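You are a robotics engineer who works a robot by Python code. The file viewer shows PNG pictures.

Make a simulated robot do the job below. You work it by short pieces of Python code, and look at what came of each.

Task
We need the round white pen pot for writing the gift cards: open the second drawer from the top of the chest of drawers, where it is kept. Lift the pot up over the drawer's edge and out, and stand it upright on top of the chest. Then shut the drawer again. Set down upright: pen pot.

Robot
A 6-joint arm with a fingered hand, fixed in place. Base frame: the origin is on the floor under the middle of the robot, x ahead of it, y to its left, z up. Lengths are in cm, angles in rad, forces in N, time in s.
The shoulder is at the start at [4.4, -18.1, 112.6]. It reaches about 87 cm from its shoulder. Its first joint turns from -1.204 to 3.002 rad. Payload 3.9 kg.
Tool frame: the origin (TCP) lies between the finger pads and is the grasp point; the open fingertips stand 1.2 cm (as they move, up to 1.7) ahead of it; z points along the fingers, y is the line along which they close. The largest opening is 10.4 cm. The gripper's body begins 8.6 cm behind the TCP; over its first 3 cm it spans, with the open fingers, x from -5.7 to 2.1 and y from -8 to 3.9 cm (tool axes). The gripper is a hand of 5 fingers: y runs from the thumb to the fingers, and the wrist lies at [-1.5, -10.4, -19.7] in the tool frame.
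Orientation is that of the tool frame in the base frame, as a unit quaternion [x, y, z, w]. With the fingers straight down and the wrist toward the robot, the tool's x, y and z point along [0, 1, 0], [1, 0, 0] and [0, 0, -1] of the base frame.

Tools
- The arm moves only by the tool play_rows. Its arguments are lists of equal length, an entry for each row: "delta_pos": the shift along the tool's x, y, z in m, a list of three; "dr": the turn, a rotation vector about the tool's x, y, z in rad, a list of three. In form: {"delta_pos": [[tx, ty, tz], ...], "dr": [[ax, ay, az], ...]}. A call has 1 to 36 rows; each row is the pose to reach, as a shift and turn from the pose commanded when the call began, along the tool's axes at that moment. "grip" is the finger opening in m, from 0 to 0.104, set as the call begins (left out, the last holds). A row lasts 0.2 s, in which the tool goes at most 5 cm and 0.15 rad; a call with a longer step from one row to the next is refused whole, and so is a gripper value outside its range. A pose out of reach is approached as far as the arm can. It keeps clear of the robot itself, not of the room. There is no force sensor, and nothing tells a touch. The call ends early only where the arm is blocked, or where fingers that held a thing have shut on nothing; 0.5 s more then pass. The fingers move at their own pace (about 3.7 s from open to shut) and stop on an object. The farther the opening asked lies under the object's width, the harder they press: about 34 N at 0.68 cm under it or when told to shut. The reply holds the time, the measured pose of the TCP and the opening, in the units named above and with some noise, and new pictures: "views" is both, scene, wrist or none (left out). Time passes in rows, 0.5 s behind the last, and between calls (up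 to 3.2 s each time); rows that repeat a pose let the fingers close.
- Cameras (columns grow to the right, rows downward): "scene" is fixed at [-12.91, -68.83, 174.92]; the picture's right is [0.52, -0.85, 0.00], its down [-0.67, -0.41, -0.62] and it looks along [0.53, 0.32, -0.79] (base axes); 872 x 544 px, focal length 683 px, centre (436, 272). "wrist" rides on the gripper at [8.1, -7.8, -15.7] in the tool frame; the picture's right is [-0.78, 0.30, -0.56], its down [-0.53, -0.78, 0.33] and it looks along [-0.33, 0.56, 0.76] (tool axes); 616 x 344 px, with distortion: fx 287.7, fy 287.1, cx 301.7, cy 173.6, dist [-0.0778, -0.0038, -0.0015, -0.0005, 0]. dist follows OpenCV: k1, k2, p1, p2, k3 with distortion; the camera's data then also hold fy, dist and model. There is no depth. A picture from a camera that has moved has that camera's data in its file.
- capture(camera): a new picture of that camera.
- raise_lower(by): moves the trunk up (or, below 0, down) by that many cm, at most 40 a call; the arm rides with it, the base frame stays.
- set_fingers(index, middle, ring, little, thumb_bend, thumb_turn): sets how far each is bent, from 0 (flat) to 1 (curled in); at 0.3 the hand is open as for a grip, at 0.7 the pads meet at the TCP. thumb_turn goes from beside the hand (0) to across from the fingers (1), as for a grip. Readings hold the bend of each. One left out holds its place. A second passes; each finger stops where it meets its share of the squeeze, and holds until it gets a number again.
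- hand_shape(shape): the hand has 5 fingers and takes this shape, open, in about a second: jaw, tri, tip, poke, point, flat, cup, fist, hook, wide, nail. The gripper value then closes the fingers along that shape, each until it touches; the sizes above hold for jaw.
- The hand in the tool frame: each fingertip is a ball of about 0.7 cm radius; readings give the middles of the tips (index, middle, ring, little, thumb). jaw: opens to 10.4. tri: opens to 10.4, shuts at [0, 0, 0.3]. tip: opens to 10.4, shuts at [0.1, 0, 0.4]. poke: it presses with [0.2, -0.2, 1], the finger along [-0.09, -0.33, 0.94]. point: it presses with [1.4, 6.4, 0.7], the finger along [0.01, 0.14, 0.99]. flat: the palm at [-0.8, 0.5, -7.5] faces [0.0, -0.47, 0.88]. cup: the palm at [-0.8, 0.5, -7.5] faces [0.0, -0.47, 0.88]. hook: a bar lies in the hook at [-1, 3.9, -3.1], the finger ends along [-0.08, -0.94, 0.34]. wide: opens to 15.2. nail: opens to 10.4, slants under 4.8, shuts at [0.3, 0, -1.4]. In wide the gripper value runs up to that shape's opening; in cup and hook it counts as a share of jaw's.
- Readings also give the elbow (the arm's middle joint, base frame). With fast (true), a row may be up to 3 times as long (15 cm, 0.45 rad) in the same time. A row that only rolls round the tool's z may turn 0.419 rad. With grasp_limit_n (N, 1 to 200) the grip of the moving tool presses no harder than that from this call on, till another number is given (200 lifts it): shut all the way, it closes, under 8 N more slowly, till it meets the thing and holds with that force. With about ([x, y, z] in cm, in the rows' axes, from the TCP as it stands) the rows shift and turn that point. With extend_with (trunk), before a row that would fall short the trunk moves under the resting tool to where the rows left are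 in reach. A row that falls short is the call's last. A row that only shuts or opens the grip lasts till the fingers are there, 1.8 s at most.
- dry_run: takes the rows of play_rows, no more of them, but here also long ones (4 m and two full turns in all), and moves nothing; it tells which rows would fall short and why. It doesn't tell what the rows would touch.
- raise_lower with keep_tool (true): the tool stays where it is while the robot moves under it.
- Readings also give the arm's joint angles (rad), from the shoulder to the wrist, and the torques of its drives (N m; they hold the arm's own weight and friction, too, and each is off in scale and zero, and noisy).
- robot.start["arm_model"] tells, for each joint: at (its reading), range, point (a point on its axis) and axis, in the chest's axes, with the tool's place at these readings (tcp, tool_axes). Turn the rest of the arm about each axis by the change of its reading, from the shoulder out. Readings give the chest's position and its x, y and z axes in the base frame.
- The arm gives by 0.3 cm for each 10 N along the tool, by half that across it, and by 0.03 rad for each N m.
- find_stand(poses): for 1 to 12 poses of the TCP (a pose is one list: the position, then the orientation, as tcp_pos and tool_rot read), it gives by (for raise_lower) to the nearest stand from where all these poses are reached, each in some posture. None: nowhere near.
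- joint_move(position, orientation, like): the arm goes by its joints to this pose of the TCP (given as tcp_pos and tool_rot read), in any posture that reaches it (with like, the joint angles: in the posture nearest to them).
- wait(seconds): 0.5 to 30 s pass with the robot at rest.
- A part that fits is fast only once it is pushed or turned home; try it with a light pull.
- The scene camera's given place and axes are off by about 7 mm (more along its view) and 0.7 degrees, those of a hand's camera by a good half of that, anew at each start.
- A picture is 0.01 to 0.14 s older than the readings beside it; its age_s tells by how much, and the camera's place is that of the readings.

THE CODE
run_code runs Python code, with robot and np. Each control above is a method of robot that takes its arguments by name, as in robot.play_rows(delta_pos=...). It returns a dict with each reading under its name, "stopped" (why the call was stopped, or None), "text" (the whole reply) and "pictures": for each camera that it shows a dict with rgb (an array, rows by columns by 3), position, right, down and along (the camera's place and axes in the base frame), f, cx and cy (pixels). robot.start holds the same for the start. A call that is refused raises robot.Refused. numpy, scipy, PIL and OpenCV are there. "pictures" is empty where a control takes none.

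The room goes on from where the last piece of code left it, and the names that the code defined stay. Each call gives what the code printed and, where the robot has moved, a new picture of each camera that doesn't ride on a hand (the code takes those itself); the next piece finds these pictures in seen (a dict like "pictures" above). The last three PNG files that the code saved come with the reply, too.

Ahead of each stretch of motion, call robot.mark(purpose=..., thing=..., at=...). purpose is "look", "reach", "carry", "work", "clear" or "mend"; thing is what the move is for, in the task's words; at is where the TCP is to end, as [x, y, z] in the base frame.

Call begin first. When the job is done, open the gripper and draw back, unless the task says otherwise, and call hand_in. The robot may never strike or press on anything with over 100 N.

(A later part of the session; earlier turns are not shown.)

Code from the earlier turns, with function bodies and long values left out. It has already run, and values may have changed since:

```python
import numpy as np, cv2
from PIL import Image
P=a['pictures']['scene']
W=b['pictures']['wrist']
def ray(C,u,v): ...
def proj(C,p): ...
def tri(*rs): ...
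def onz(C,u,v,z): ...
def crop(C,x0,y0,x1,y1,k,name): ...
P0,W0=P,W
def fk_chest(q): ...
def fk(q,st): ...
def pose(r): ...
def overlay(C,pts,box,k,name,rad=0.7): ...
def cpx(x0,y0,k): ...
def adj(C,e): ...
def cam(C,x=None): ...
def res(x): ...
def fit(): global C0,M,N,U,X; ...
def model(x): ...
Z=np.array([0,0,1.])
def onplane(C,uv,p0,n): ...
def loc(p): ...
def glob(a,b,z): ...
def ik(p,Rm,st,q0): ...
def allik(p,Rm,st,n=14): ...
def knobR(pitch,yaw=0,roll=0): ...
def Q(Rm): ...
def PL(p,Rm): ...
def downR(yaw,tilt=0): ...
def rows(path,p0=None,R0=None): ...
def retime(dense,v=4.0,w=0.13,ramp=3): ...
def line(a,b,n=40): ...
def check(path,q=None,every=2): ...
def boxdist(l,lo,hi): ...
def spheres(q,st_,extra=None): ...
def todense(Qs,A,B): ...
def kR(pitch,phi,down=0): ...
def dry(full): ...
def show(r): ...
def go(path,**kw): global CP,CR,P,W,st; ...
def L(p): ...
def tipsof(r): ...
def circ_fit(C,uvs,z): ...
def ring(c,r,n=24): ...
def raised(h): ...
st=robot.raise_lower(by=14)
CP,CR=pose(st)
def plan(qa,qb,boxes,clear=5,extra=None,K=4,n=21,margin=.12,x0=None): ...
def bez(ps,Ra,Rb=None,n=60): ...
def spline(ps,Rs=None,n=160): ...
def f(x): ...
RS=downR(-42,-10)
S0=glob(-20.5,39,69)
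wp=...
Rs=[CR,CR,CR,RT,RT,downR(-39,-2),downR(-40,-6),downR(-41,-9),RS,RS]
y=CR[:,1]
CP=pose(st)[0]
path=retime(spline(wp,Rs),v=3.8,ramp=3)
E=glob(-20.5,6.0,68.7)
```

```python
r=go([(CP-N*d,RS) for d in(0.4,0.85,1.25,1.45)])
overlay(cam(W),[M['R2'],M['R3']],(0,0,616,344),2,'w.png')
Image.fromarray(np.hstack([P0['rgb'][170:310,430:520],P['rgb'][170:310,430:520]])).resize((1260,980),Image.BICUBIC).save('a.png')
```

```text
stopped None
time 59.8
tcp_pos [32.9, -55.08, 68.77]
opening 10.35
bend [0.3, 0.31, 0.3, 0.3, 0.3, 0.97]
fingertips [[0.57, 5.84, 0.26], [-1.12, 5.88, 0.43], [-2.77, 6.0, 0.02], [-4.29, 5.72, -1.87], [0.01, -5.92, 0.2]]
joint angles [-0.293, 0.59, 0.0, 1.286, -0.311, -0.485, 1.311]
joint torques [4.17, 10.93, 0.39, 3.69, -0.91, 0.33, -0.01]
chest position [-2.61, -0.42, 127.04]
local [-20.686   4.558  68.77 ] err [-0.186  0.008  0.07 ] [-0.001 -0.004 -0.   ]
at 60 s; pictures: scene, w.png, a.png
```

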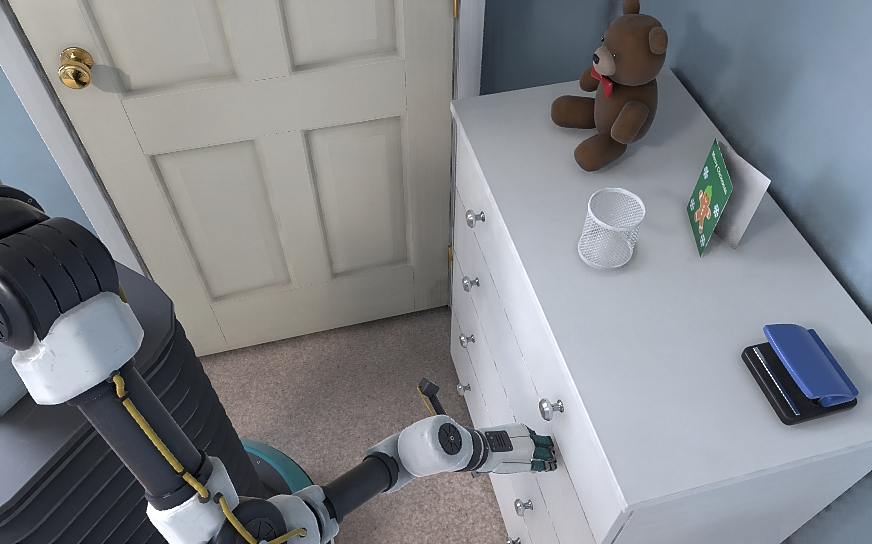

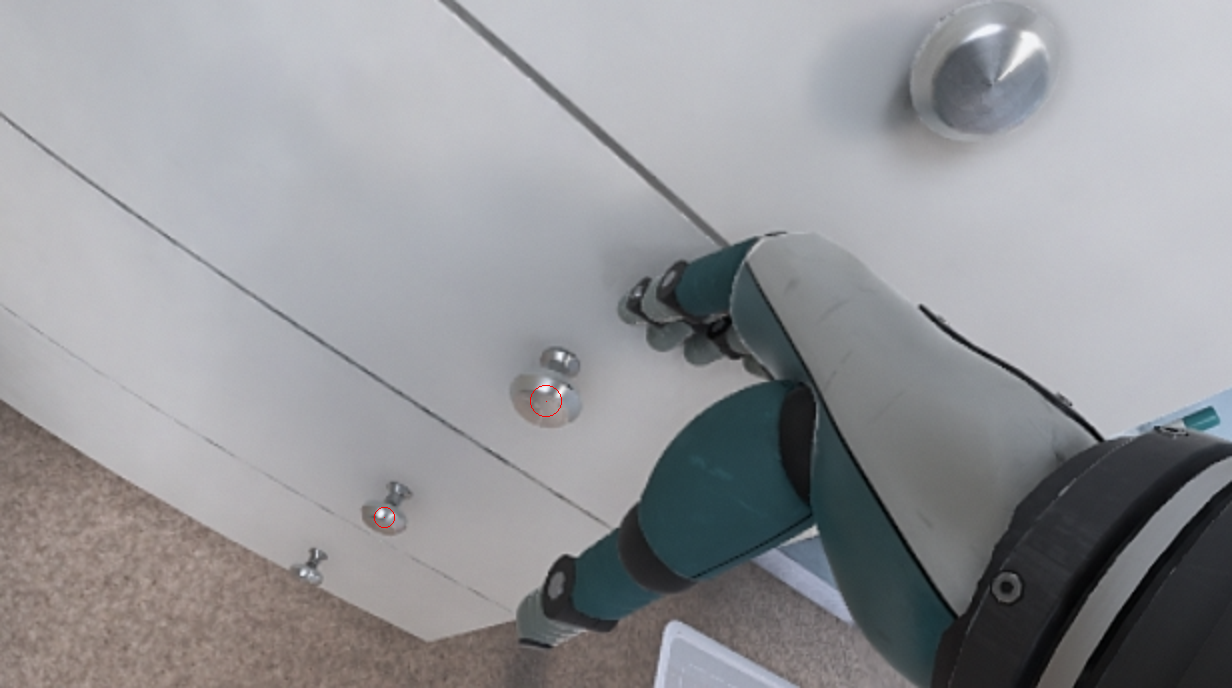

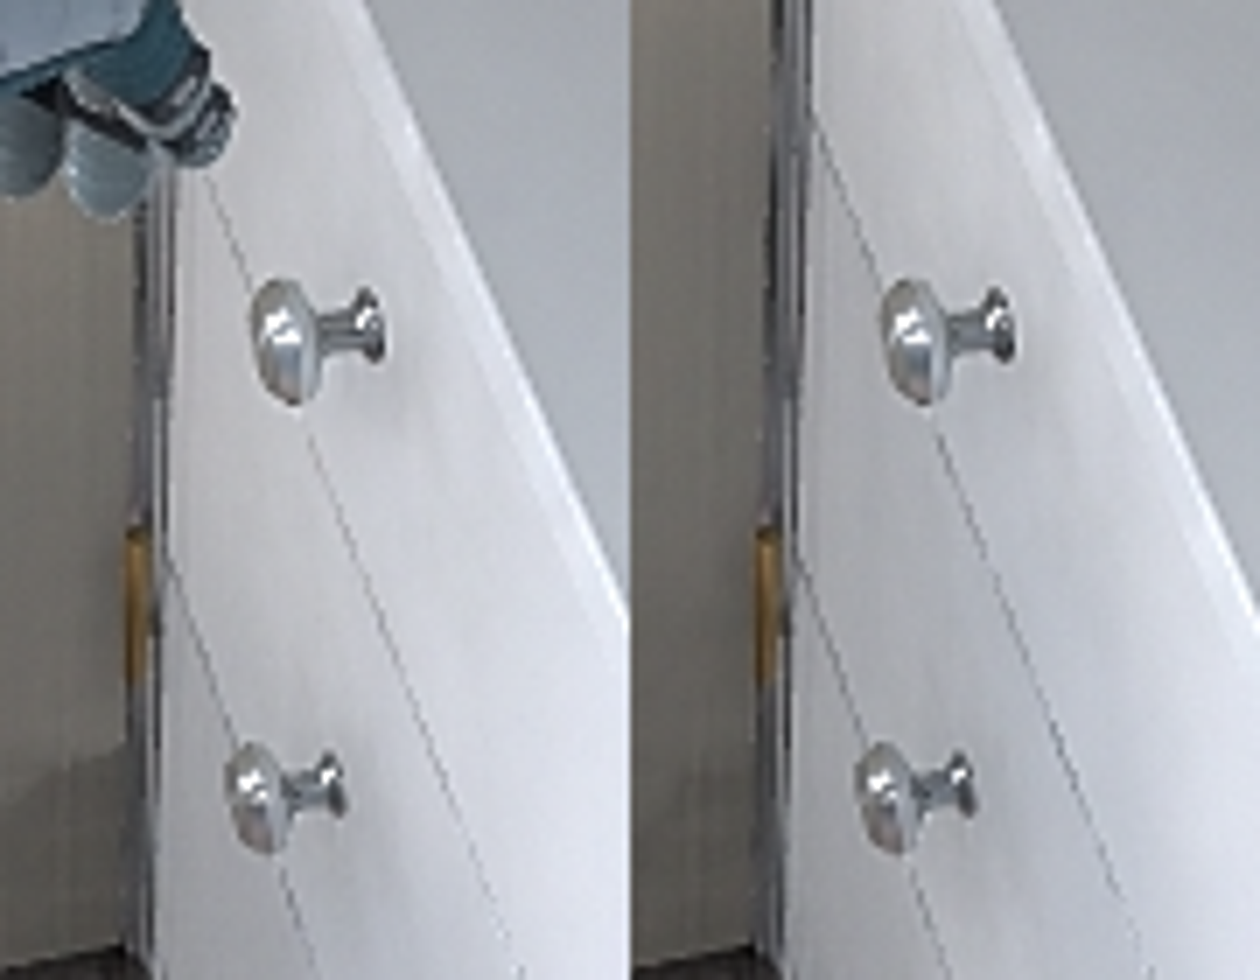

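```python
E=CP+15*N+4*Z
robot.mark(purpose='clear',thing='second drawer',at=L(E))
r=go(retime(line((CP,CR),(E,RS)),v=3.5,ramp=3))
Image.fromarray(np.hstack([P0['rgb'][:,430:],P['rgb'][:,430:]])).resize((1768,1088),Image.BICUBIC).save('a.png')
```

```text
stopped None
time 62.1
tcp_pos [22.38, -44.5, 72.79]
opening 10.4
bend [0.3, 0.3, 0.3, 0.3, 0.3, 0.97]
fingertips [[0.57, 5.84, 0.26], [-1.12, 5.85, 0.46], [-2.77, 6.0, 0.02], [-4.29, 5.72, -1.87], [0.01, -5.92, 0.2]]
joint angles [-0.752, 0.553, 0.0, 1.799, -0.588, -0.707, 1.611]
joint torques [-2.19, 6.85, 0.41, 4.3, -1.05, 0.09, 0.0]
chest position [-2.54, -0.47, 127.01]
local [-20.646  19.478  72.79 ] err [-0.146 -0.072  0.09 ] [ 0.    -0.003  0.   ]
at 62 s; pictures: scene, a.png
```

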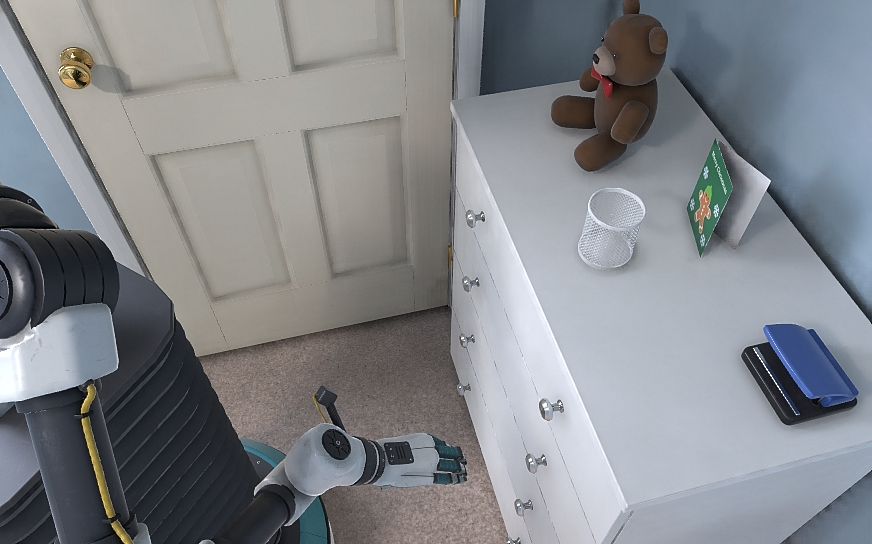

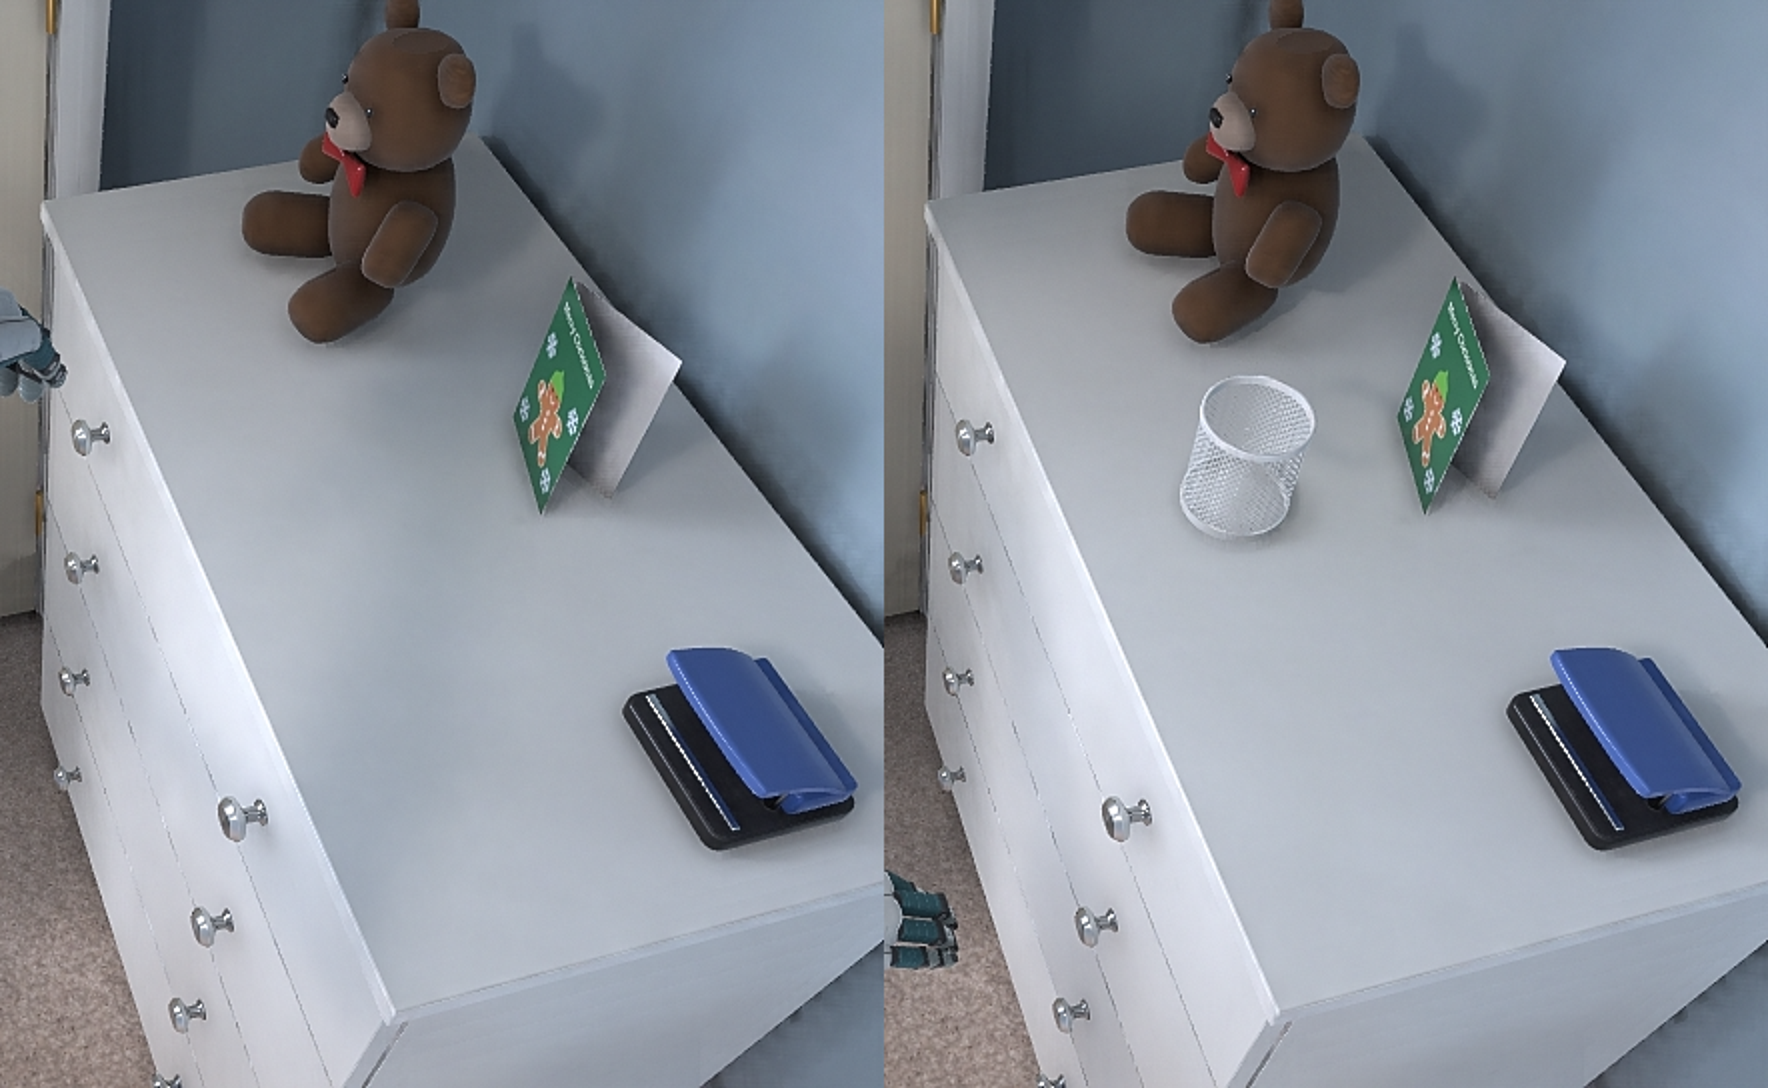

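Request:
hand_in()

```text
Handed in.
```

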